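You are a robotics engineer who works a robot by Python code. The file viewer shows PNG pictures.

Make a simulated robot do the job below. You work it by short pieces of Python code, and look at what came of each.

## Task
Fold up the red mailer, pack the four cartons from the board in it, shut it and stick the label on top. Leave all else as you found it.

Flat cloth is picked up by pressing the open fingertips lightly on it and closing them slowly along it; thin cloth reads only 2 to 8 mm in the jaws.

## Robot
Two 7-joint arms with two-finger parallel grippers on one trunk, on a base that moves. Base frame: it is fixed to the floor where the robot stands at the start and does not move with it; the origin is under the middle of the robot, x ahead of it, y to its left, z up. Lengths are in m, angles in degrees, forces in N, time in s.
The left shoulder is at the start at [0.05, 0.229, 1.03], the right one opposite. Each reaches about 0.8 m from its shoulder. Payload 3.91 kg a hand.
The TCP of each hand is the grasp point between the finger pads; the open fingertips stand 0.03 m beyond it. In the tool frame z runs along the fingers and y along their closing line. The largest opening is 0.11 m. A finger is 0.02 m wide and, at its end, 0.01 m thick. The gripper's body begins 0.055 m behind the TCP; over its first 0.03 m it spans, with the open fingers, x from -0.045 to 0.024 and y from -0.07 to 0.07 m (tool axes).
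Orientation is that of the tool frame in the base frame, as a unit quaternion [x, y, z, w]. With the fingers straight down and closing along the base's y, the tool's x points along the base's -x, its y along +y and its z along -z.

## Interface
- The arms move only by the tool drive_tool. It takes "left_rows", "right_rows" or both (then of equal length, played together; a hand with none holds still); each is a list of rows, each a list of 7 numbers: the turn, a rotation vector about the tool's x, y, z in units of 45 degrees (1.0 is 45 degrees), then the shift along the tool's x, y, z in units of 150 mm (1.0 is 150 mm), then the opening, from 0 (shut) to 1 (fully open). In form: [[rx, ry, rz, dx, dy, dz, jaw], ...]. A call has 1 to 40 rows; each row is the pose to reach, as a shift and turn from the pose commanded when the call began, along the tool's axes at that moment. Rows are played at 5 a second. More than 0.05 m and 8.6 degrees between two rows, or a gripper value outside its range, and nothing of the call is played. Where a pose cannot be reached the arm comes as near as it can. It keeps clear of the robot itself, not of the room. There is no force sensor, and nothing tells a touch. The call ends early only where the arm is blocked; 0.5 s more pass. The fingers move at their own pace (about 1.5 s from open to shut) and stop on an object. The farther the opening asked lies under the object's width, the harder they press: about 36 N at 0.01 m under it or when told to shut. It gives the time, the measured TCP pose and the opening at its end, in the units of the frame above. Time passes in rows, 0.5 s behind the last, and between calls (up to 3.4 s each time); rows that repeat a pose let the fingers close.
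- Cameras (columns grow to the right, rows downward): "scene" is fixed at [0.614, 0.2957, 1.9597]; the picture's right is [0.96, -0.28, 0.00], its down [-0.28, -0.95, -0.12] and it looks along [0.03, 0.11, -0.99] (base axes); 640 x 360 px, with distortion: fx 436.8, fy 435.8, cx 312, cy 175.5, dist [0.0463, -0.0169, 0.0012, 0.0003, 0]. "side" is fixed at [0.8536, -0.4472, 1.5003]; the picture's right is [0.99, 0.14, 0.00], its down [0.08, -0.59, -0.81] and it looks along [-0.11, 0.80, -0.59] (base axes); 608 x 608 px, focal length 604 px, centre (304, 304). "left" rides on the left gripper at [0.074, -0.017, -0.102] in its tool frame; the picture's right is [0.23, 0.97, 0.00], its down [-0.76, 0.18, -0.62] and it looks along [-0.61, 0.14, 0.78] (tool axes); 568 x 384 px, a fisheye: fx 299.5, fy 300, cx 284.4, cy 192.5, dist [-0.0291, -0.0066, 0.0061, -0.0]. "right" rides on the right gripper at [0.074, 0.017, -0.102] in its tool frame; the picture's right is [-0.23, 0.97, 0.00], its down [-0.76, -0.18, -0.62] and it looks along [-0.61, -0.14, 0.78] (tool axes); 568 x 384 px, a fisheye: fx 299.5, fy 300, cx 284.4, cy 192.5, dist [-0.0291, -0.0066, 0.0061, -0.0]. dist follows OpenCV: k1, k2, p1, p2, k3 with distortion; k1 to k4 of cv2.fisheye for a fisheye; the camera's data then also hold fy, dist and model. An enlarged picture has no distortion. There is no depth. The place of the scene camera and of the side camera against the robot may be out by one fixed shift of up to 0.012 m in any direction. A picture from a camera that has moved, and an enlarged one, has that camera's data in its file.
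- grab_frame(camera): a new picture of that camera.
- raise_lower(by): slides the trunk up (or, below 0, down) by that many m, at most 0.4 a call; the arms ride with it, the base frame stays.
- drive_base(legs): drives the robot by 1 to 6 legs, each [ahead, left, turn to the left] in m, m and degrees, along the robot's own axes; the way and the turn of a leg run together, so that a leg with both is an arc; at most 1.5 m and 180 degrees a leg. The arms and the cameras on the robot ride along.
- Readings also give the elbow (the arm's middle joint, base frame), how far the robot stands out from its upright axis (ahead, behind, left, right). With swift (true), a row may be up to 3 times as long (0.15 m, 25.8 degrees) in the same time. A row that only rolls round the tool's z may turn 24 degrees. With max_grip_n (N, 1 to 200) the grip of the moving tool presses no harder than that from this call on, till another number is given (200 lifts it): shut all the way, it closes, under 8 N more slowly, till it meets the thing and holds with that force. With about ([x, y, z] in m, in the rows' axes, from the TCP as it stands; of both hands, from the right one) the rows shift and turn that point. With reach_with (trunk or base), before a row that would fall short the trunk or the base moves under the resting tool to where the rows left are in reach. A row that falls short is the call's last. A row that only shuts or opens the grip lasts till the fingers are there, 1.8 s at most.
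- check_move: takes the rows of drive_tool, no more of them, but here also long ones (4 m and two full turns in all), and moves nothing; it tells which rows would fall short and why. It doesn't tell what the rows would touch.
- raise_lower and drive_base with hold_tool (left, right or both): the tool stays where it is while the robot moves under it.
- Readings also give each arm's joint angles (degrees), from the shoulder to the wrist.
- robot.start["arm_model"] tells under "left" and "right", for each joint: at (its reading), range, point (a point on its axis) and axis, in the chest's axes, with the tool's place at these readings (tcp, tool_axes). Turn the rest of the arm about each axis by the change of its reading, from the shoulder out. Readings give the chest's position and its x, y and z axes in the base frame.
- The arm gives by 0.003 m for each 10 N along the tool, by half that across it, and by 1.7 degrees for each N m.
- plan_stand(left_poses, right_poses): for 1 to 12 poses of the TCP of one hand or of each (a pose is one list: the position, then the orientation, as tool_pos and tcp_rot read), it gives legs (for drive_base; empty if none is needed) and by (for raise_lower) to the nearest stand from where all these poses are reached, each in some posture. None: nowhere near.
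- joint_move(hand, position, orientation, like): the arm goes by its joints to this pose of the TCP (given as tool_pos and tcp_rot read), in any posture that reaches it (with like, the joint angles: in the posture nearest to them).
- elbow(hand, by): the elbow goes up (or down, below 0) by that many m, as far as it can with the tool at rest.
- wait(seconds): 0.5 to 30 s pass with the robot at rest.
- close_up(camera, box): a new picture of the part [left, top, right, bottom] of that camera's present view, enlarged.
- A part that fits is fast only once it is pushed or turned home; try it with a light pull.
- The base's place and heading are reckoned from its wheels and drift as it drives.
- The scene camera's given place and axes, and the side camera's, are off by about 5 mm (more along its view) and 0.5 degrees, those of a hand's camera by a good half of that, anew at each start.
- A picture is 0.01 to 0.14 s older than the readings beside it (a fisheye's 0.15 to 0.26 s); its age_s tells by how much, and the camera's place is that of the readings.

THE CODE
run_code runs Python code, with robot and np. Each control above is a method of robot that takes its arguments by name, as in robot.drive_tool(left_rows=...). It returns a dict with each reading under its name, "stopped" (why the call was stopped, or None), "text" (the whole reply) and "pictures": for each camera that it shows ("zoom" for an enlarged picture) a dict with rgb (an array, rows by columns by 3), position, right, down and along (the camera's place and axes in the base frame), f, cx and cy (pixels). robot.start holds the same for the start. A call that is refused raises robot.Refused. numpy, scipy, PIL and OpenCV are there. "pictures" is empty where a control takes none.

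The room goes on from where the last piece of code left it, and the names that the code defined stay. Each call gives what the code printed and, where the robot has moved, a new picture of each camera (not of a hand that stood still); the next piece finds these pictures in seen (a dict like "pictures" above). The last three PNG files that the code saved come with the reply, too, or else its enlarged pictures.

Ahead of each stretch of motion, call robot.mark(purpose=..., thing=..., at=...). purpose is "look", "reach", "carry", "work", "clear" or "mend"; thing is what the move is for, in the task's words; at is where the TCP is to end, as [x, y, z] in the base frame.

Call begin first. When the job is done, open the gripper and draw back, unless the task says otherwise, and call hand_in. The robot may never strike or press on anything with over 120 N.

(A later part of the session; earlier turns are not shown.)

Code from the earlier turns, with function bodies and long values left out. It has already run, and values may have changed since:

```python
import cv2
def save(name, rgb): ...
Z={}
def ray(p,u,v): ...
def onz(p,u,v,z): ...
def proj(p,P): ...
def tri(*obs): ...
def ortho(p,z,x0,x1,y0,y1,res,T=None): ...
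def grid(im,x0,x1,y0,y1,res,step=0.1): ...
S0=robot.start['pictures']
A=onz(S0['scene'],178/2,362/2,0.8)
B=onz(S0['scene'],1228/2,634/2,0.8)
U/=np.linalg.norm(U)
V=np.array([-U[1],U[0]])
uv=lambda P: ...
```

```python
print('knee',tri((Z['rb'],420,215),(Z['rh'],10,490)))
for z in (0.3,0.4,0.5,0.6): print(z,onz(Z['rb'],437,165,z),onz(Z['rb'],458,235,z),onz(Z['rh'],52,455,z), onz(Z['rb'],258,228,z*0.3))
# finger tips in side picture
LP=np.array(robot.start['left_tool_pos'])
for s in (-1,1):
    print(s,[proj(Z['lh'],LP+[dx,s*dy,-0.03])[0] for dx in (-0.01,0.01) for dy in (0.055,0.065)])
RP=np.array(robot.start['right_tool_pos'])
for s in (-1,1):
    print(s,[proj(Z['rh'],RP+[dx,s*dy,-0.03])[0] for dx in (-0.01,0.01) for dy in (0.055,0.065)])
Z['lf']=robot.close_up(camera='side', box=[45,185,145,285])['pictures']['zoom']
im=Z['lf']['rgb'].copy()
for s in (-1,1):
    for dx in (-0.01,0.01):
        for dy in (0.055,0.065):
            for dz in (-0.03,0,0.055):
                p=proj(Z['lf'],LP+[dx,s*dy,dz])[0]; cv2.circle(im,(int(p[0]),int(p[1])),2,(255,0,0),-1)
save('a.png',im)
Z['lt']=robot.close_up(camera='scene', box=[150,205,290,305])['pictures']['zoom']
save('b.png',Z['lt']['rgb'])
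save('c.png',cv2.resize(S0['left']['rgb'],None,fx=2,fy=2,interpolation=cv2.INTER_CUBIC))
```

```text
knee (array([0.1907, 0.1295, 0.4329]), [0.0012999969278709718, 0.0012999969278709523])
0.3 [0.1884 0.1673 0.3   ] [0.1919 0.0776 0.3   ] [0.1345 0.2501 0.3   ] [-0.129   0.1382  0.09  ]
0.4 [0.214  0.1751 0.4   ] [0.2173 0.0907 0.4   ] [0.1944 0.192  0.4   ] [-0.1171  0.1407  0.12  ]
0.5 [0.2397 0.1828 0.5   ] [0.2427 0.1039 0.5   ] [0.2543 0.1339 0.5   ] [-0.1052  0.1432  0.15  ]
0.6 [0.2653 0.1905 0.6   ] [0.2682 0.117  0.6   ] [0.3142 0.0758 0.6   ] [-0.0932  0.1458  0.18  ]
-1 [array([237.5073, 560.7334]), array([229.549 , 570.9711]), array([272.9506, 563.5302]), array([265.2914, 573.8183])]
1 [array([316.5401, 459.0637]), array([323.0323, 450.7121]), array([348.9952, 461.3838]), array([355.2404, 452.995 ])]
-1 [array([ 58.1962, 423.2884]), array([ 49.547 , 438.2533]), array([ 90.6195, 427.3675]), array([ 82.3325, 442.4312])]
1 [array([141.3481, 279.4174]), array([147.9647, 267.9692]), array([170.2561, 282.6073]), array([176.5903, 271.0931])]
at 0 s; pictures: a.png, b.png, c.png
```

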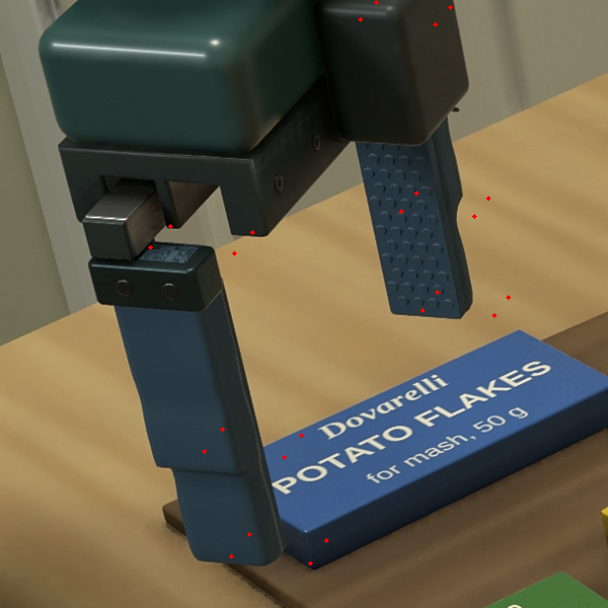

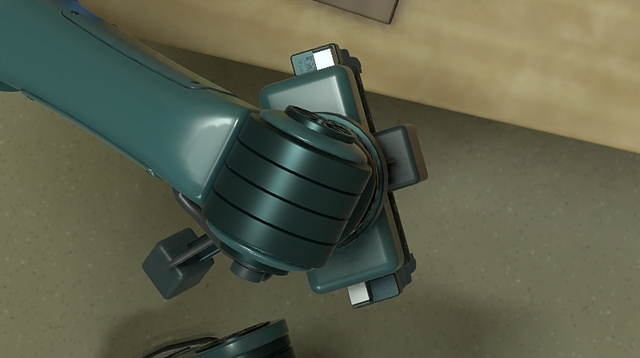

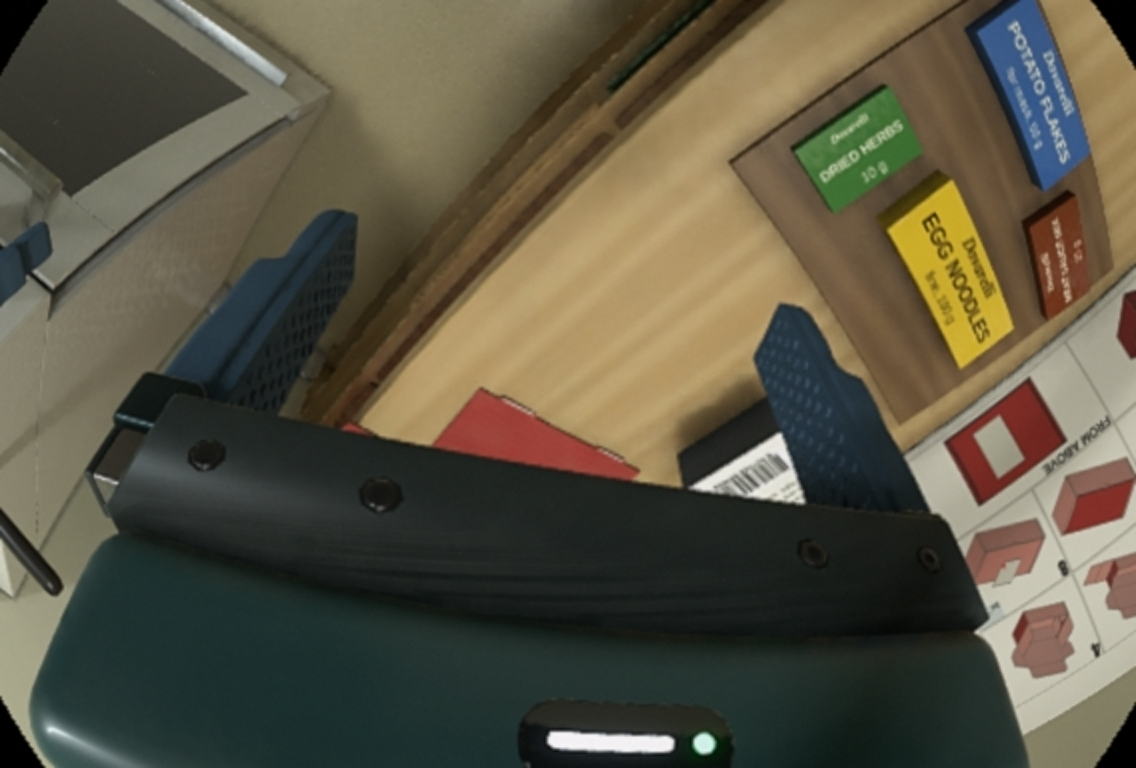

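```python
X,e=tri((Z['st2'],503,432),(S0['left'],28.5,293.5)); print('handle tip',X,uv(X),e)
X,e=tri((Z['st2'],206,511),(S0['left'],5,297)); print('stove corner',X,uv(X),e)
c=[onz(S0['scene'],a/2,b/2,0.803) for a,b in ((790,357),(972,373),(966,496),(781,479))]
C0=np.mean(c,0); ex=(c[1]-c[0]+c[2]-c[3]); ex/=np.linalg.norm(ex); print(C0,np.degrees(np.arctan2(ex[1],ex[0])))
def frame(x,y,yaw,z=0):
    T=np.eye(4);a=np.radians(yaw);T[:2,:2]=[[np.cos(a),-np.sin(a)],[np.sin(a),np.cos(a)]];T[:3,3]=[x,y,z];return T
TB=frame(C0[0],C0[1],np.degrees(np.arctan2(ex[1],ex[0])))
def mosaic(cam,T,z,bx,res,n=(3,3)):
    acc=None
    p0=robot.grab_frame(camera=cam)['pictures'][cam]; H,W=p0['rgb'].shape[:2]
    xs=np.linspace(bx[0],bx[1],n[0]+1); ys=np.linspace(bx[2],bx[3],n[1]+1)
    for i in range(n[0]):
        for j in range(n[1]):
            P=np.array([[x,y,z] for x in xs[i:i+2] for y in ys[j:j+2]])@T[:3,:3].T+T[:3,3]
            q=proj(p0,P); box=[max(0,q[:,0].min()-2),max(0,q[:,1].min()-2),min(W,q[:,0].max()+2),min(H,q[:,1].max()+2)]
            if box[2]-box[0]<10 or box[3]-box[1]<10: continue
            p=robot.close_up(camera=cam,box=[int(b) for b in box])['pictures']['zoom']
            im,ok=ortho(p,z,*bx,res,T)
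            if acc is None: acc=np.zeros(im.shape);w=np.zeros(ok.shape)
            acc+=im*ok[...,None];w+=ok
    return (acc/np.maximum(w,1)[...,None]).astype(np.uint8)
bx=(-0.32,0.32,-0.2,0.42)
M1=mosaic('scene',TB,0.803,bx,0.0005,(3,5))
M2=mosaic('side',TB,0.803,bx,0.0005,(3,3))
def enh(im): 
    return np.clip((im.astype(float)-20)*1.7,0,255).astype(np.uint8)
save('a.png',enh(M1));save('b.png',M2)
```

```text
handle tip [ 0.8144 -0.0671  0.9754] [0.7349 0.3573 0.9754] [0.0031337065863368376, 0.0031337065863371347]
stove corner [ 0.7059 -0.1123  1.0132] [0.6646 0.2632 1.0132] [0.07295240343487844, 0.07295240343487834]
[0.9442 0.2413 0.803 ] -21.32926616912075
at 0 s; pictures: a.png, b.png
```

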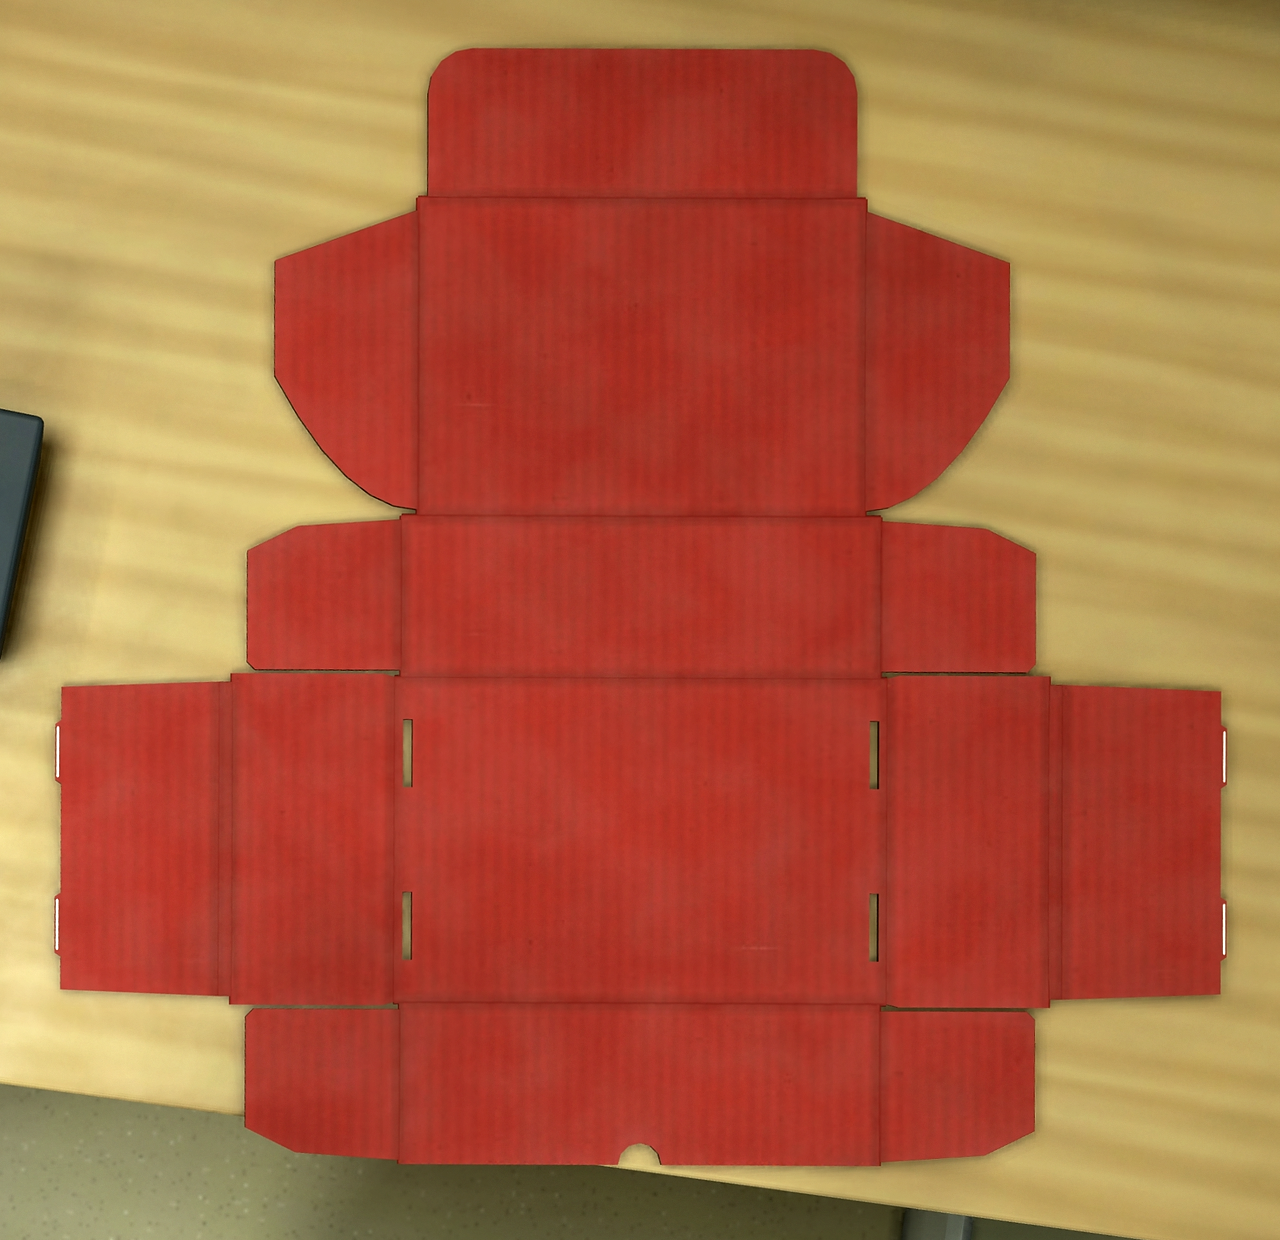

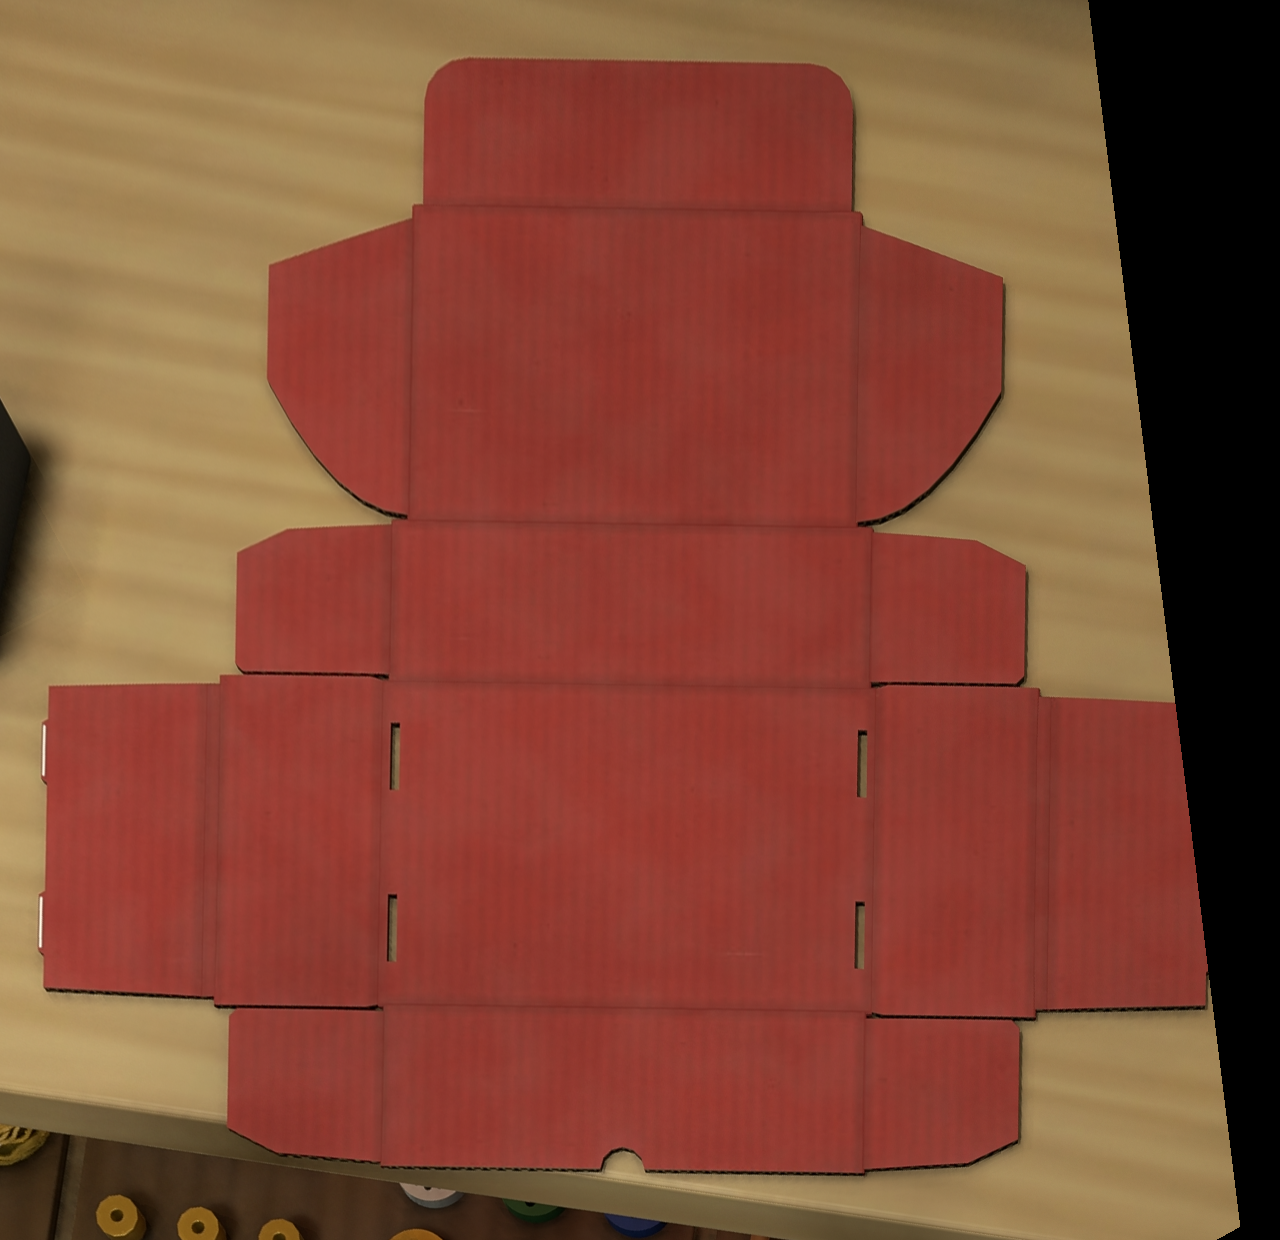

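```python
print('leg',uv(onz(Z['rh'],176,393,0)),uv(onz(Z['rh'],163,384,0)), uv(onz(S0['right'],311,191,0)))
# shelf front edges: intersect side rays with vertical plane v=const and right camera rays
def onv(p,a,b,v):
    o,d=ray(p,a,b); t=(v-o[:2]@V)/(d[:2]@V); return uv(o+t*d)
for v in (0.55,0.57,0.59):
    print(v,[onv(Z['rh'],a,b,v) for a,b in ((95,127),(155,258),(170,360))])
    print('   ',[onv(S0['right'],a/2,b/2,v) for a,b in ((795,10),(835,10),(850,10),(950,10),(975,10))])
from scipy.spatial.transform import Rotation as Rot, Slerp
AM=robot.start['arm_model']
def rodr(a,t):
    K=np.array([[0,-a[2],a[1]],[a[2],0,-a[0]],[-a[1],a[0],0]]);return np.eye(3)+np.sin(t)*K+(1-np.cos(t))*K@K
AMn={h:dict(at=np.array(AM[h]['at']),rng=np.array(AM[h]['range']),pt=np.array(AM[h]['point']),ax=np.array(AM[h]['axis'])/np.linalg.norm(AM[h]['axis'],axis=1)[:,None],tcp=np.array(AM[h]['tcp']),R=np.array(AM[h]['tool_axes']).T) for h in ('left','right')}
def fk(h,q):
    m=AMn[h];R=np.eye(3);t=np.zeros(3);P=[];Ax=[]
    for i in range(7):
        P.append(R@m['pt'][i]+t);Ax.append(R@m['ax'][i])
        Ri=rodr(m['ax'][i],np.radians(q[i]-m['at'][i]))
        t=R@(m['pt'][i]-Ri@m['pt'][i])+t;R=R@Ri
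    return R@m['tcp']+t,R@m['R'],np.array(P),np.array(Ax)
for h in AMn:
    p,R,P,Ax=fk(h,np.zeros(7));print(h,p,'\n',R,'\n',P,'\n',Ax)
import os; print(os.cpu_count())
```

```text
leg [-0.2035  0.5193  0.    ] [-0.2331  0.5168  0.    ] [1.1345 0.5669 0.    ]
0.55 [array([-0.2534,  0.55  ,  0.4922]), array([-0.1997,  0.55  ,  0.2775]), array([-0.2611,  0.55  ,  0.0019])]
    [array([0.279 , 0.55  , 0.0856]), array([0.2662, 0.55  , 0.2365]), array([0.2618, 0.55  , 0.2829]), array([0.235 , 0.55  , 0.5074]), array([0.2287, 0.55  , 0.5484])]
0.57 [array([-0.3021,  0.57  ,  0.4519]), array([-0.2462,  0.57  ,  0.2285]), array([-0.3101,  0.57  , -0.0581])]
    [array([0.273 , 0.57  , 0.0295]), array([0.2595, 0.57  , 0.1891]), array([0.2548, 0.57  , 0.2382]), array([0.2265, 0.57  , 0.4759]), array([0.2198, 0.57  , 0.5193])]
0.59 [array([-0.3507,  0.59  ,  0.4116]), array([-0.2927,  0.59  ,  0.1796]), array([-0.359,  0.59 , -0.118])]
    [array([ 0.2671,  0.59  , -0.0266]), array([0.2528, 0.59  , 0.1418]), array([0.2478, 0.59  , 0.1936]), array([0.218 , 0.59  , 0.4443]), array([0.211 , 0.59  , 0.4901])]
left [ 0.05   0.229 -0.8  ] 
 [[-1.     -0.0002 -0.0001]
 [-0.0002  1.     -0.    ]
 [ 0.0001 -0.     -1.    ]] 
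 [[ 0.05    0.1646  0.    ]
 [ 0.05    0.229   0.    ]
 [ 0.05    0.229  -0.093 ]
 [ 0.07    0.229  -0.31  ]
 [ 0.05    0.229  -0.406 ]
 [ 0.05    0.229  -0.61  ]
 [ 0.05    0.229  -0.665 ]] 
 [[ 0.     -1.      0.    ]
 [ 1.      0.     -0.0001]
 [ 0.0001 -0.      1.    ]
 [ 0.0001 -1.     -0.    ]
 [ 0.0001  0.      1.    ]
 [ 0.0002 -1.      0.    ]
 [ 0.0001  0.      1.    ]]
right [ 0.0501 -0.229  -0.8001] 
 [[-1.      0.      0.    ]
 [ 0.      1.      0.0001]
 [-0.      0.0001 -1.    ]] 
 [[ 0.05   -0.1646  0.    ]
 [ 0.05   -0.229   0.    ]
 [ 0.05   -0.229  -0.093 ]
 [ 0.07   -0.2289 -0.31  ]
 [ 0.0501 -0.229  -0.406 ]
 [ 0.0501 -0.229  -0.6101]
 [ 0.0501 -0.229  -0.6651]] 
 [[ 0.     -1.      0.    ]
 [-1.      0.     -0.0001]
 [ 0.0001  0.     -1.    ]
 [ 0.0001 -1.     -0.    ]
 [ 0.      0.     -1.    ]
 [ 0.0001 -1.     -0.0001]
 [ 0.      0.0001 -1.    ]]
2
at 0 s; pictures: none, as the robot has not moved
```

```python
r=robot.check_move(right_rows=[[0,0,0,0,0,-0.3,1],[0,0,0,0,0.6,-0.6,1]]); print(r)
Uw=np.array([*U,0]);Vw=np.array([*V,0])
def W(u,v,z): return u*Uw+v*Vw+np.array([0,0,z])
def down(yaw): return (Rot.from_euler('z',yaw,degrees=True)*Rot.from_quat([0,1,0,0])).as_quat().tolist()
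r=robot.plan_stand(left_poses=[list(W(0.6,0.68,0.835))+down(60)],right_poses=[list(W(0.85,0.68,0.835))+down(60)]); print(r)
print([m for m in dir(robot) if not m.startswith('_')])
```

```text
{'stopped': None, 'text': 'every row is in reach', 'every row is in reach': '', 'pictures': {}}
{'stopped': None, 'text': 'legs: None\nby: None', 'legs': None, 'by': None, 'pictures': {}}
['Refused', 'start']
at 0 s; pictures: scene, side
```

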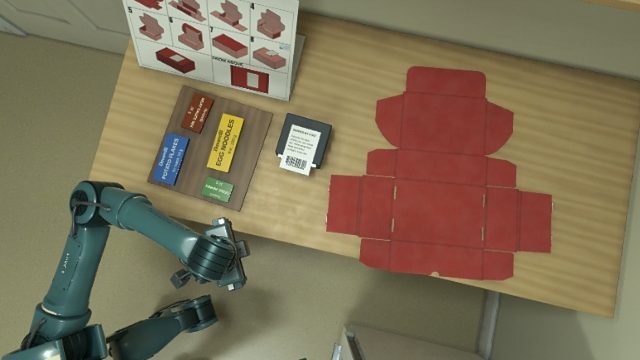

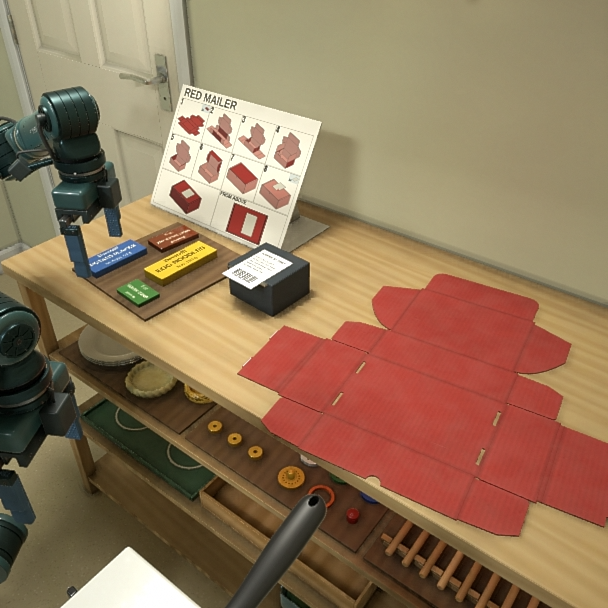

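```python
robot.mark(purpose='reach',thing='red mailer',at=[0.5068,-0.0328,1.116])
r=robot.raise_lower(by=0.17); print(r['text']); ST=r
Z['rb2']=robot.close_up(camera='scene', box=[60,240,280,360])['pictures']['zoom']
```

```text
clock: 2.7
left_tool_pos: [0.4407, 0.3064, 1.2056]
left_tcp_rot: [0.0, 1.0, 0.0, 0.0]
left_gripper_width: 0.1102
left_joint angles: [109.1, 55.8, -79.6, 94.1, -76.2, 115.0, -137.6]
left_elbow: [0.2292, 0.4747, 1.2621]
right_tool_pos: [0.5061, -0.0334, 1.1159]
right_tcp_rot: [0.0, 1.0, -0.001, 0.0]
right_gripper_width: 0.11
right_joint angles: [89.8, 11.8, -69.0, 74.9, -95.9, 110.1, -118.0]
right_elbow: [0.3562, -0.2766, 1.2031]
trunk travel left (down, up): [-0.42, 0.083]
robot x, y, heading: [0.0013, -0.0021, 0.0]
stands out: [0.553, 0.295, 0.54, 0.344]
chest position: [-0.0002, 0.0007, 1.1975]
chest axes: [[1.0, 0.0, -0.0001], [0.0, 1.0, 0.0], [0.0001, 0.0, 1.0]]
at 3 s; pictures: scene, right, left, side, 054_zoom.png
```

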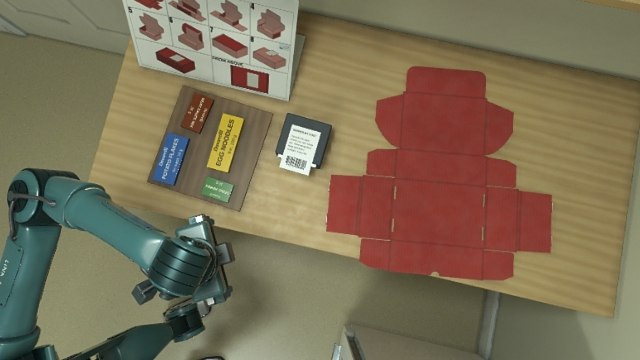

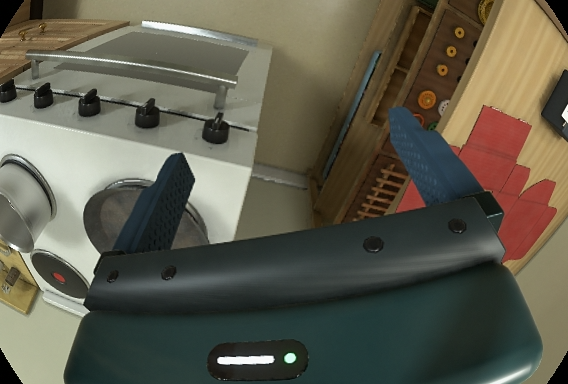

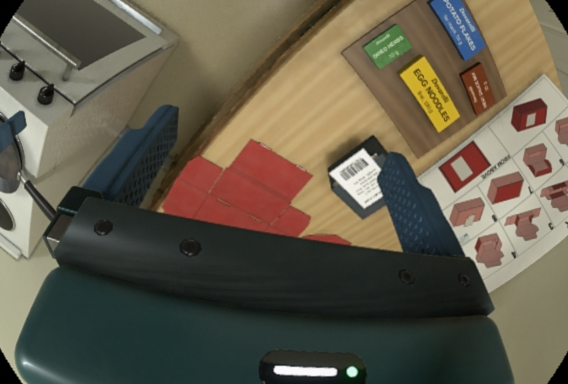

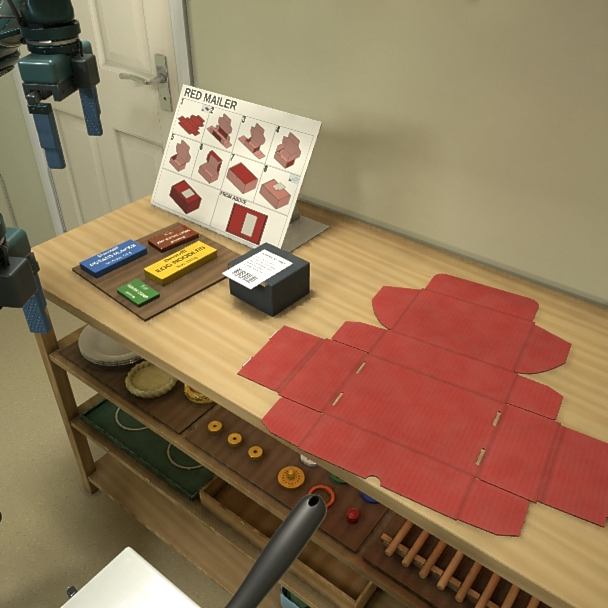

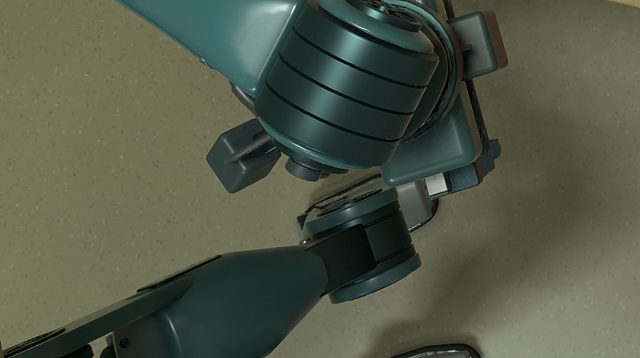

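```python
S1=dict(seen)
for z in (0.48,0.52,0.56): print(z,onz(Z['rb2'],397,190,z),onz(Z['rb2'],421,258,z))
print('foot',[onz(Z['rb2'],a,b,0.02) for a,b in ((438,205),(415,230),(298,222),(378,173),(481,352),(440,344))])
print('oven handle end',[uv(x) for x in [tri((S0['right'],214,125),(S1['right'],238,85),(S1['left'],79,65))[0]]])
X,e=tri((Z['st2'],206,511),(S1['right'],254,163)); print('stove corner',uv(X),e)
X,e=tri((Z['st2'],503,432),(S0['left'],28.5,293.5)); print('handle',uv(X))
print('pot',[uv(onz(S1['right'],a,b,1.0)) for a,b in ((0,165),(45,200),(30,250))],'pan',[uv(onz(S1['right'],a,b,0.955)) for a,b in ((84,215),(140,182),(205,235))])
```

```text
0.48 [0.1848 0.1675 0.48  ] [0.1919 0.0889 0.48  ]
0.52 [0.1964 0.1709 0.52  ] [0.2033 0.0945 0.52  ]
0.56 [0.208  0.1744 0.56  ] [0.2147 0.1    0.56  ]
foot [array([0.1035, 0.0901, 0.02  ]), array([0.0623, 0.0652, 0.02  ]), array([-0.0988,  0.1242,  0.02  ]), array([0.0307, 0.1589, 0.02  ]), array([ 0.1106, -0.1267,  0.02  ]), array([ 0.0566, -0.0994,  0.02  ])]
oven handle end [array([0.5419, 0.1753, 0.7533])]
stove corner [0.5854 0.2259 0.9037] [0.004485495909652883, 0.004485495909652872]
handle [0.7349 0.3573 0.9754]
pot [array([ 0.6155, -0.1118,  1.    ]), array([ 0.6504, -0.029 ,  1.    ]), array([ 0.7955, -0.116 ,  1.    ])] pan [array([0.7095, 0.0016, 0.955 ]), array([0.6179, 0.0994, 0.955 ]), array([0.6806, 0.1905, 0.955 ])]
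at 3 s; pictures: none, as the robot has not moved
```

```python
robot.mark(purpose='reach',thing='red mailer',at=[0.63,0.37,1.116])
r=robot.drive_base(legs=[[0.25,-0.04,44]]); print(r['text']); ST=r
```

```text
clock: 5.2
left_tool_pos: [0.3293, 0.5858, 1.2054]
left_tcp_rot: [-0.388, 0.922, -0.001, 0.0]
left_gripper_width: 0.1102
left_joint angles: [109.2, 55.7, -79.5, 94.0, -76.2, 115.1, -137.6]
left_elbow: [0.0595, 0.5518, 1.2671]
right_tool_pos: [0.6183, 0.3954, 1.1168]
right_tcp_rot: [-0.387, 0.922, 0.0, 0.001]
right_gripper_width: 0.11
right_joint angles: [89.9, 11.7, -69.0, 74.9, -95.8, 110.2, -118.0]
right_elbow: [0.6846, 0.1199, 1.2042]
trunk travel left (down, up): [-0.418, 0.085]
robot x, y, heading: [0.2353, 0.0587, 45.8]
stands out: [0.553, 0.295, 0.54, 0.344]
chest position: [0.2402, 0.0548, 1.1979]
chest axes: [[0.6991, 0.715, 0.0006], [-0.715, 0.6991, 0.0003], [-0.0002, -0.0006, 1.0]]
at 5 s; pictures: scene, right, left, side
```

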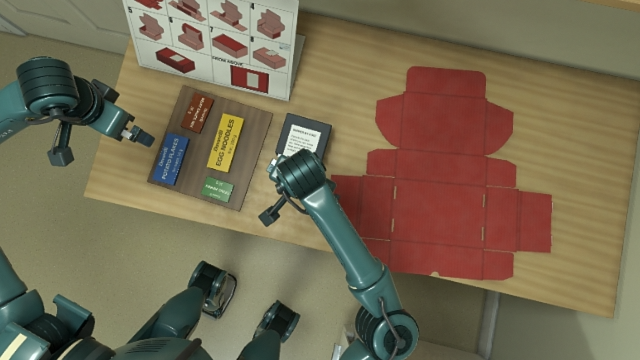

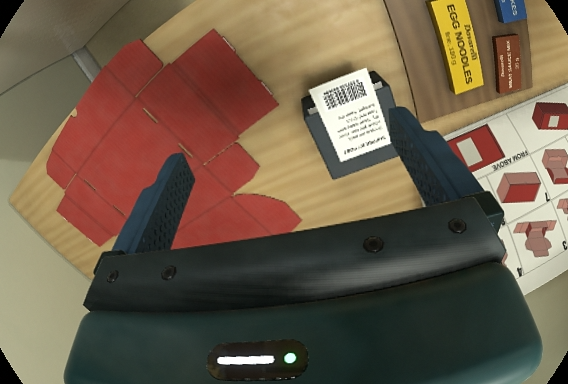

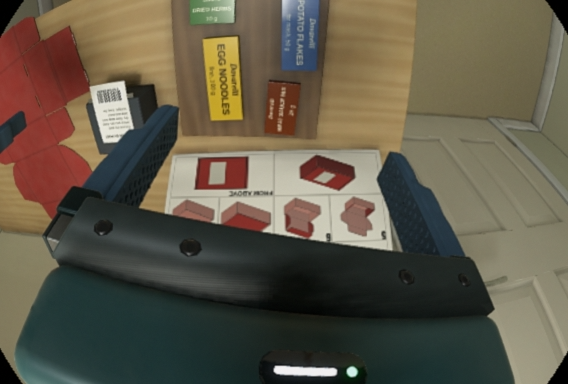

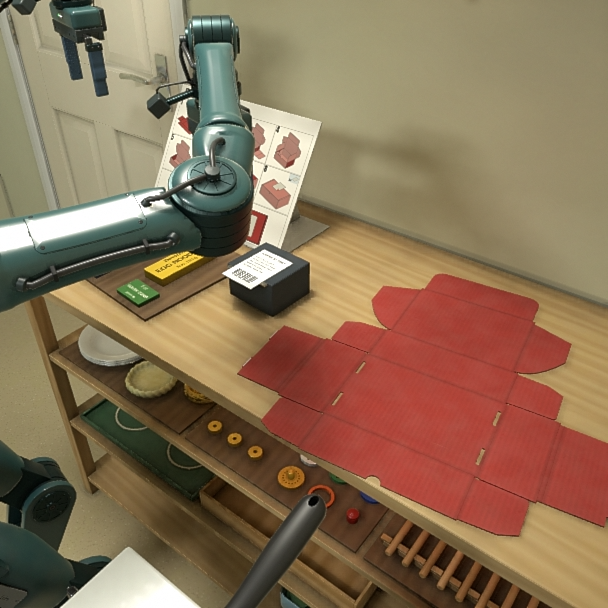

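```python
S2=dict(seen)
Z['rb3']=robot.close_up(camera='scene', box=[110,240,350,360])['pictures']['zoom']
Z['rb4']=robot.close_up(camera='side', box=[0,408,200,608])['pictures']['zoom']
```

```text
at 5 s; pictures: 058_zoom.png, 059_zoom.png
```

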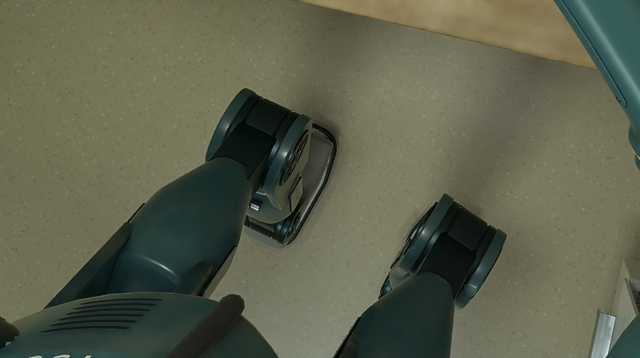

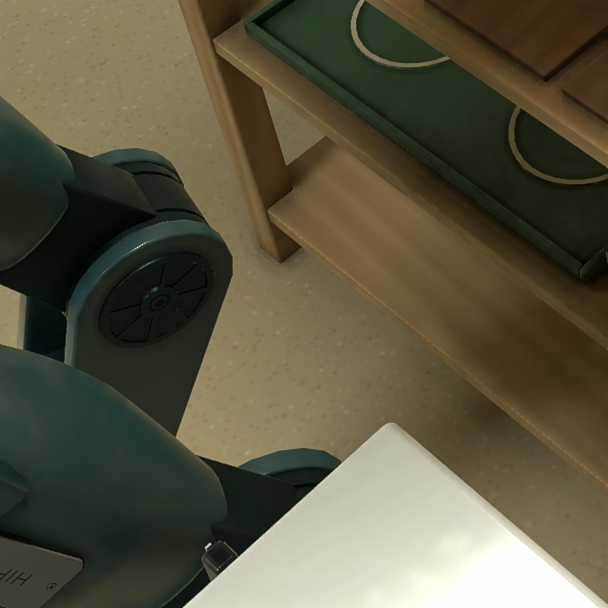

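```python
def loc(P,st=None):
    st=st or ST; x,y,h=st['robot x, y, heading']; a=np.radians(h); d=np.array(P[:2])-[x,y]
    return np.array([d[0]*np.cos(a)+d[1]*np.sin(a),-d[0]*np.sin(a)+d[1]*np.cos(a),P[2]])
X,e=tri((Z['rb3'],296,160),(Z['rb4'],157,302)); print('left knee inner hub',loc(X),e)
zk=X[2]
for a,b in ((243,89),(310,120),(446,194),(506,233),(462,308)): print(loc(onz(Z['rb3'],a,b,zk+0.01)),uv(onz(Z['rb3'],a,b,zk+0.01)))
print('hip',loc(onz(Z['rb3'],130,225,0.7)),loc(onz(Z['rb3'],50,305,0.8)),loc(onz(Z['rb3'],452,350,0.65)))
print('oven handle',uv(onz(Z['rb3'],599,311,0.755)),uv(onz(Z['rb3'],616,316,0.755)))
```

```text
left knee inner hub [0.1221 0.0675 0.4833] [0.0031216139348686643, 0.0031216139348687966]
[0.1711 0.1645 0.4933] [0.0528 0.3753 0.4933]
[0.177  0.0735 0.4933] [0.1426 0.3597 0.4933]
[ 0.1773 -0.1157  0.4933] [0.3266 0.3156 0.4933]
[ 0.1708 -0.2018  0.4933] [0.4088 0.2892 0.4933]
[ 0.0689 -0.1963  0.4933] [0.3795 0.1914 0.4933]
hip [0.0319 0.1614 0.7   ] [-0.0356  0.1701  0.8   ] [ 0.0649 -0.1977  0.65  ]
oven handle [0.5109 0.2892 0.755 ] [0.5283 0.2888 0.755 ]
at 5 s; pictures: none, as the robot has not moved
```

```python
robot.mark(purpose='reach',thing='red mailer',at=[0.816,0.435,1.116])
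r=robot.drive_base(legs=[[0.163,-0.112,0]]); print(r['text']); ST=r
```

```text
clock: 10.9
left_tool_pos: [0.4518, 0.6102, 1.2058]
left_tcp_rot: [-0.388, 0.922, -0.001, 0.0]
left_gripper_width: 0.1102
left_joint angles: [109.2, 55.7, -79.5, 94.0, -76.2, 115.1, -137.6]
left_elbow: [0.1861, 0.5763, 1.2617]
right_tool_pos: [0.7408, 0.4203, 1.1169]
right_tcp_rot: [-0.387, 0.922, -0.001, 0.0]
right_gripper_width: 0.11
right_joint angles: [89.9, 11.8, -69.0, 74.9, -95.9, 110.2, -118.0]
right_elbow: [0.8069, 0.1446, 1.2039]
trunk travel left (down, up): [-0.418, 0.085]
robot x, y, heading: [0.3636, 0.0792, 45.7]
stands out: [0.553, 0.295, 0.54, 0.344]
chest position: [0.3628, 0.0805, 1.198]
chest axes: [[0.6986, 0.7155, 0.0], [-0.7155, 0.6986, 0.0], [0.0, 0.0, 1.0]]
stopped in leg 1: the robot was blocked (the scanner: something stands in the base's way); the commanded pose is now the measured one
at 11 s; pictures: scene, right, left, side
```

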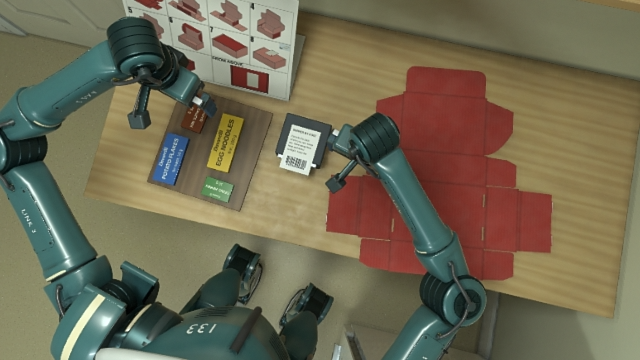

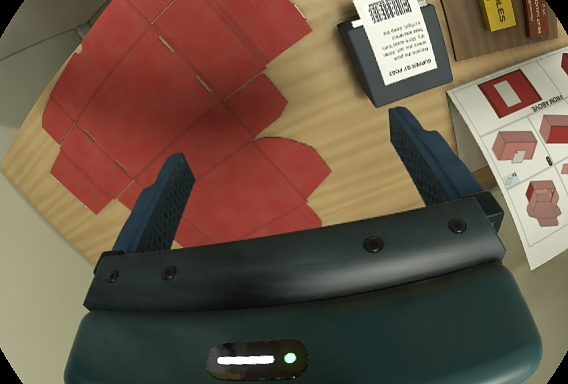

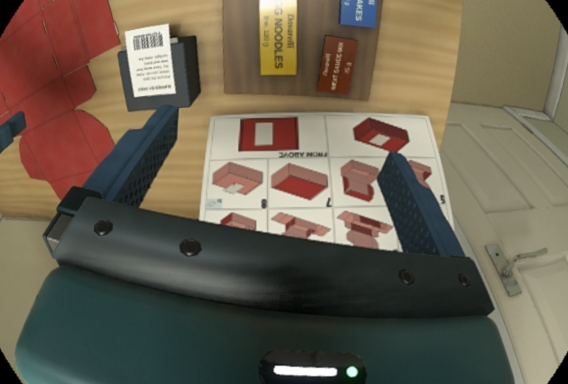

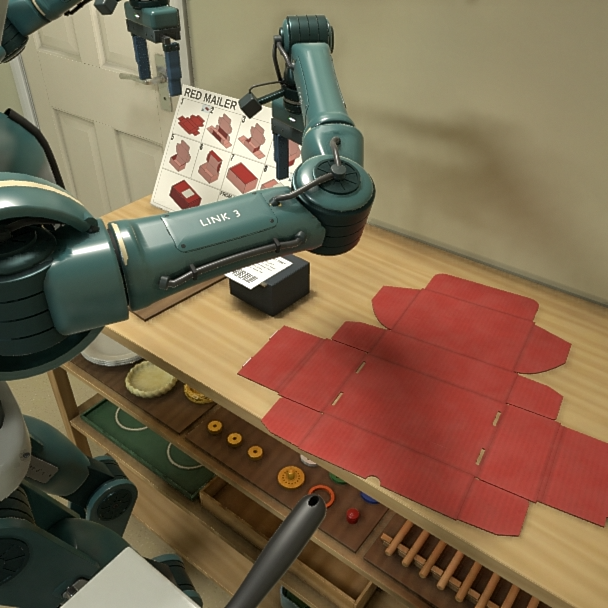

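```python
S3=dict(seen)
Z['rb5']=robot.close_up(camera='scene', box=[180,225,420,360])['pictures']['zoom']
Z['rb6']=robot.close_up(camera='side', box=[0,368,240,608])['pictures']['zoom']
print(uv(np.array([0.3636,0.0792,0])))
```

```text
[0.2725 0.2534 0.    ]
at 11 s; pictures: 062_zoom.png, 063_zoom.png
```

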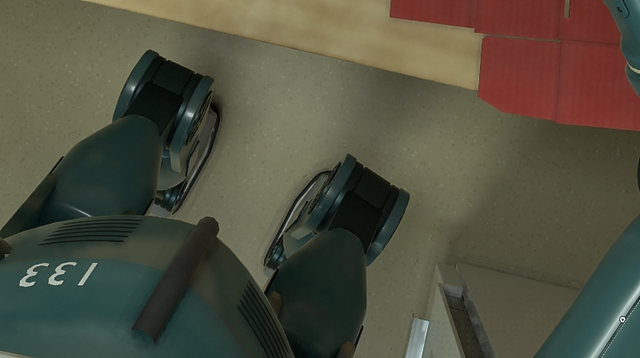

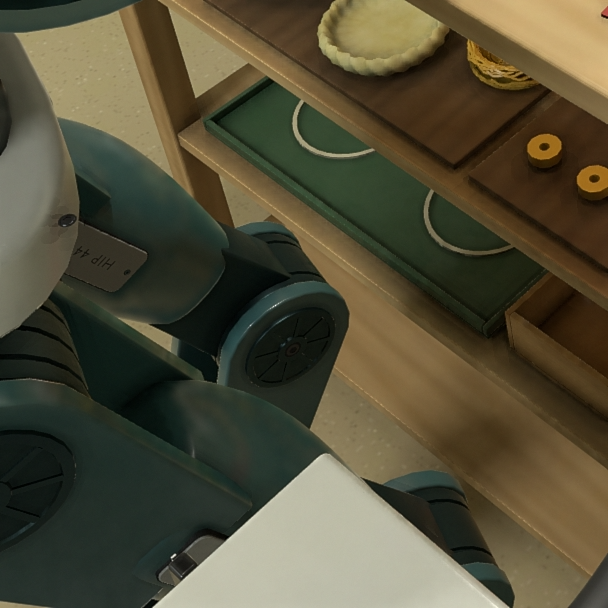

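```python
Z['f1']=robot.close_up(camera='side', box=[110,5,210,105])['pictures']['zoom']
Z['f2']=robot.close_up(camera='side', box=[230,90,330,190])['pictures']['zoom']
Z['f3']=robot.close_up(camera='scene', box=[150,75,256,135])['pictures']['zoom']
Z['r1']=robot.close_up(camera='right', box=[30,0,350,250])['pictures']['zoom']
Z['l1']=robot.close_up(camera='left', box=[0,0,260,210])['pictures']['zoom']
ST3=ST
def pose(h,st=None):
    st=st or ST; return np.array(st[h+'_tool_pos'],float),Rot.from_quat(st[h+'_tcp_rot']).as_matrix()
def tips(h,st=None):
    st=st or ST; p,R=pose(h,st); w=st[h+'_gripper_width']/2
    return np.array([p+R@[dx,s*(w+dy),0.03] for s in (-1,1) for dx,dy in ((-.01,0),(.01,0),(.01,.01),(-.01,.01))])
def dots(im,q,col=(255,0,0),lab=True):
    im=im.copy()
    for i,p in enumerate(q):
        if np.all(np.isfinite(p)) and abs(p).max()<5000:
            cv2.circle(im,(int(round(p[0])),int(round(p[1]))),2,col,-1)
            if lab: cv2.putText(im,str(i),(int(p[0])+3,int(p[1])+12),0,0.4,col,1)
    return im
save('a.png',np.hstack([dots(Z['f1']['rgb'],proj(Z['f1'],tips('left'))),dots(Z['f2']['rgb'],proj(Z['f2'],tips('right')))]))
save('b.png',dots(Z['f3']['rgb'],proj(Z['f3'],tips('left'))))
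save('c.png',np.vstack([dots(Z['r1']['rgb'],proj(Z['r1'],tips('right'))),dots(Z['l1']['rgb'],proj(Z['l1'],tips('left')))]))
print(robot.grab_frame(camera='left').keys())
```

```text
dict_keys(['stopped', 'text', 'taken', 'pictures'])
at 11 s; pictures: a.png, b.png, c.png
```

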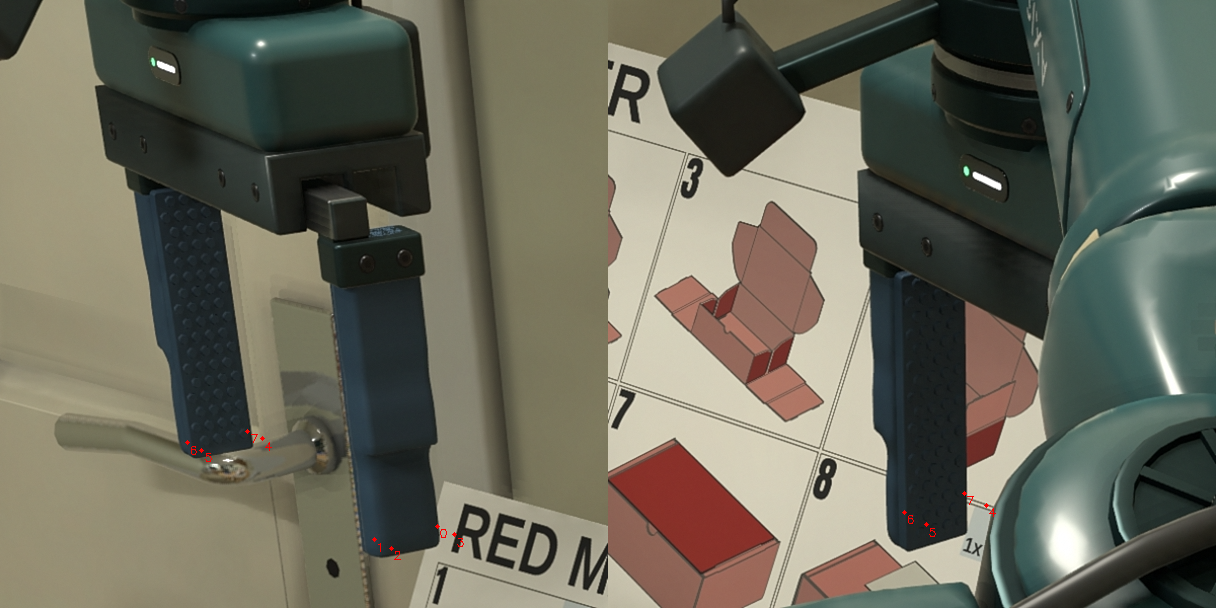

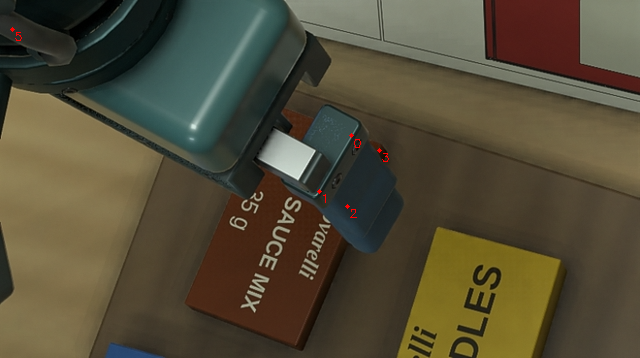

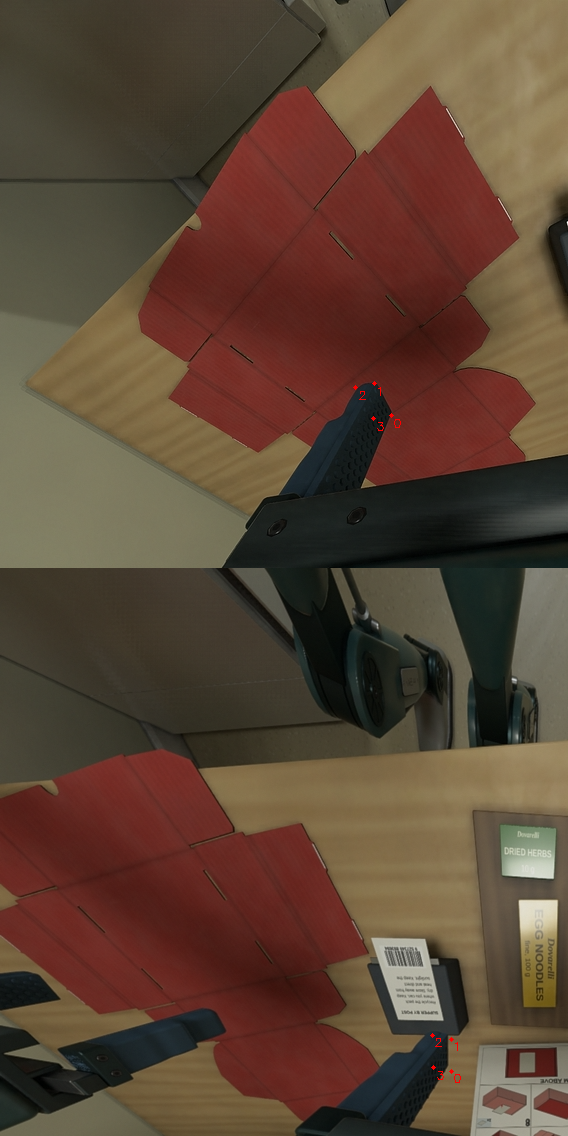

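```python
from scipy.optimize import least_squares
from scipy.ndimage import map_coordinates, gaussian_filter
CAL={c:np.zeros(6) for c in ('scene','side','left','right')}
def tag(p,cam,st=None):
    p=dict(p); p['cam']=cam
    if cam in('left','right'): p['Rt']=pose(cam,st)[1]
    return p
def cal(p,C=None):
    c=(C or CAL)[p['cam']]; w,t=c[:3],c[3:]
    if 'Rt' in p: w=p['Rt']@w; t=p['Rt']@t
    R=Rot.from_rotvec(w).as_matrix(); q=dict(p)
    q['position']=p['position']+t
    for k in('right','down','along'): q[k]=R@p[k]
    return q
def zoom(cam,box): return tag(robot.close_up(camera=cam,box=[int(round(b)) for b in box])['pictures']['zoom'],cam)
for k,c in dict(s1='scene',s2='scene',s3='scene',d1='side',d2='side',d3='side',f1='side',f2='side',f3='scene',r1='right',l1='left').items(): Z[k]=tag(Z[k],c)
# panel outlines (right half, mm)
half=[(0,-162.3),(120.2,-162.3),(120.2,-160.2),(171,-156.8),(197.2,-144.3),(197.2,-88),(193.5,-84.6)]
segs=[((12,-162.3),(118,-162.3)),((123,-160),(169,-157)),((173,-155.8),(195,-145.3)),((197.2,-142),(197.2,-90)),((214,-78.6),(288,-75.7)),((290,-73),(290,-60)),((290,-24),(290,24)),((290,60),(290,73)),((214,78.6),(288,75.7)),
((197.2,90),(197.2,142)),((173,155.8),(195,145.3)),((135,159.2),(169,157)),((183.8,234),(183.8,286)),((182,289.2),(115,313.7)),((107.2,326),(107.2,370)),((0,395.6),(82,395.6))]
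segs=[np.array(s,float)*[m,1]/1000 for s in segs for m in(1,-1)]
def redness(rgb):
    f=gaussian_filter(rgb.astype(float),(0.7,0.7,0)); return (f[...,0]-f[...,1])/(f[...,0]+f[...,1]+10)
def edge_obs(p,segs3,rad,step=0.008):
    if 'red' not in p: p['red']=redness(p['rgb'])
    q=cal(p);H,Wd=p['red'].shape;out=[]
    for k,(a,b) in enumerate(segs3):
        n=max(2,int(np.linalg.norm(b-a)/step))
        for t in np.linspace(0.05,0.95,n):
            P=a+(b-a)*t; u=proj(q,[P,P+(b-a)*1e-3]); d=u[1]-u[0]; d/=np.linalg.norm(d); nn=np.array([-d[1],d[0]])
            s=np.arange(-rad,rad+.01,0.25); xy=u[0]+s[:,None]*nn
            if xy.min()<1 or xy[:,0].max()>Wd-2 or xy[:,1].max()>H-2: continue
            v=map_coordinates(p['red'],[xy[:,1],xy[:,0]],order=1); g=np.abs(np.gradient(gaussian_filter(v,2)))
            i=g.argmax(); lo,hi=sorted((v[max(0,i-10)],v[min(len(v)-1,i+10)]))
            if hi>0.33 and 0.03<lo<0.25 and 2<i<len(s)-3: out.append((k,t,*xy[i],*nn))
    return np.array(out)
def S3d(x): 
    T=frame(x[0],x[1],x[2],x[3]); return [np.c_[s*x[4],np.zeros(2)]@T[:3,:3].T+T[:3,3] for s in segs]
tl,tr=tips('left'),tips('right')
PT=[(Z['f1'],tl[2],(377,558)),(Z['f1'],tl[3],(441,546)),(Z['f1'],tl[5],(192,459)),(Z['f1'],tl[4],(254,446)),(Z['f2'],tr[5],(906-608,552)),(Z['f2'],tr[4],(968-608,533)),
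(Z['f3'],tl[2],(373,256)),(Z['f3'],tl[3],(405,199)),(Z['r1'],tr[1],(375,381)),(Z['r1'],tr[0],(392,414)),(Z['l1'],tl[1],(448,1035-568)),(Z['l1'],tl[0],(448,1067-568))]
views=['s1','s2','s3','d1','d2','d3','r1','l1']
xb=np.array([C0[0],C0[1],-21.33,0.803,1.0]); cams=['scene','side','left','right']
def unpack(x): return x[:5],{c:x[5+6*i:11+6*i] for i,c in enumerate(cams)}
def resid(x,OB):
    xb,C=unpack(x);S=np.array(S3d(xb));r=[]
    for k,o in OB.items():
        if len(o)==0: continue
        i=o[:,0].astype(int);P=S[i,0]+(S[i,1]-S[i,0])*o[:,1:2]; u=proj(cal(Z[k],C),P); r.append(((u-o[:,2:4])*o[:,4:6]).sum(1)/1.5)
    for p,P,u in PT: r.append((proj(cal(p,C),P)[0]-u)/2.5)
    for c in('scene','side'): r.append(C[c]/np.array([.008,.008,.02,.02,.02,.01]))
    for c in('left','right'): r.append(C[c]/np.array([.003,.003,.003,.002,.002,.002]))
    r.append([(xb[4]-1)/0.01]); return np.concatenate(r)
x=np.r_[xb,np.zeros(24)]
# coarse start from hand-picked corners
cp=[('r1',(-290,-75.7),(431,86)),('r1',(-290,75.7),(519,237)),('r1',(290,-75.7),(169,398)),('r1',(290,75.7),(260,452)),('r1',(-183.8,288.5),(536,405)),('l1',(-290,-75.7),(302,824-568)),('l1',(-290,75.7),(369,953-568)),('l1',(-183.8,288.5),(380,1065-568)),
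('s1',(-290,75.7),(204,83)),('s1',(-290,-75.7),(192.5,218)),('s2',(290,-75.7),(427,244)),('s3',(-183.8,288.5),(148,116)),('s3',(183.8,288.5),(493,148)),('d1',(-290,75.7),(194,91)),('d1',(-290,-75.7),(26,263)),('d2',(290,-75.7),(598,506)),('d3',(-183.8,288.5),(65,126)),('d3',(183.8,288.5),(585,288))]
def r0(x):
    xb,C=unpack(x);T=frame(*xb[:4])
    return np.r_[resid(x,{}),np.concatenate([proj(cal(Z[k],C),(T@[a*xb[4]/1e3,b*xb[4]/1e3,0,1])[:3])[0]-u for k,(a,b),u in cp])]
s=least_squares(r0,x,x_scale='jac');x=s.x;print(s.cost);
for rad in(5,3):
    xb,CAL=unpack(x);OB={k:edge_obs(Z[k],S3d(xb),rad) for k in views}
    s=least_squares(resid,x,args=(OB,),loss='soft_l1',x_scale='jac');x=s.x;print(s.cost,{k:len(o) for k,o in OB.items()})
xb,CAL=unpack(x);print(xb);[print(c,np.degrees(v[:3]),v[3:]*1e3) for c,v in CAL.items()]
print([np.round(proj(cal(p),P)[0]-u,1) for p,P,u in PT])
```

```text
35.15898346688862
22.630214062467626 {'s1': 77, 's2': 74, 's3': 100, 'd1': 47, 'd2': 39, 'd3': 77, 'r1': 142, 'l1': 105}
23.35584101846475 {'s1': 83, 's2': 74, 's3': 101, 'd1': 49, 'd2': 40, 'd3': 77, 'r1': 142, 'l1': 114}
[  0.9434   0.2655 -20.9189   0.8036   0.9983]
scene [ 0.114  -0.0696  0.6267] [-2.1728 17.8239 -1.6447]
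side [ 0.237  -0.2008  1.2106] [18.6796 22.5983 -4.7118]
left [ 0.2667 -0.0355 -0.2365] [-1.7434  1.1205 -0.5202]
right [0.084  0.0338 0.0737] [ 1.313   1.1722 -3.9493]
[array([-1.5,  0.8]), array([-0.7, -0.2]), array([ 0.8, -1.3]), array([0.6, 0.5]), array([ 0.5, -1.2]), array([ 0.7, -1. ]), array([ 0.1, -0.1]), array([0.8, 1.4]), array([0.6, 0.8]), array([-0., -1.]), array([ 1.9, -0.6]), array([ 1.7, -0.2])]
at 11 s; pictures: none, as the robot has not moved
```

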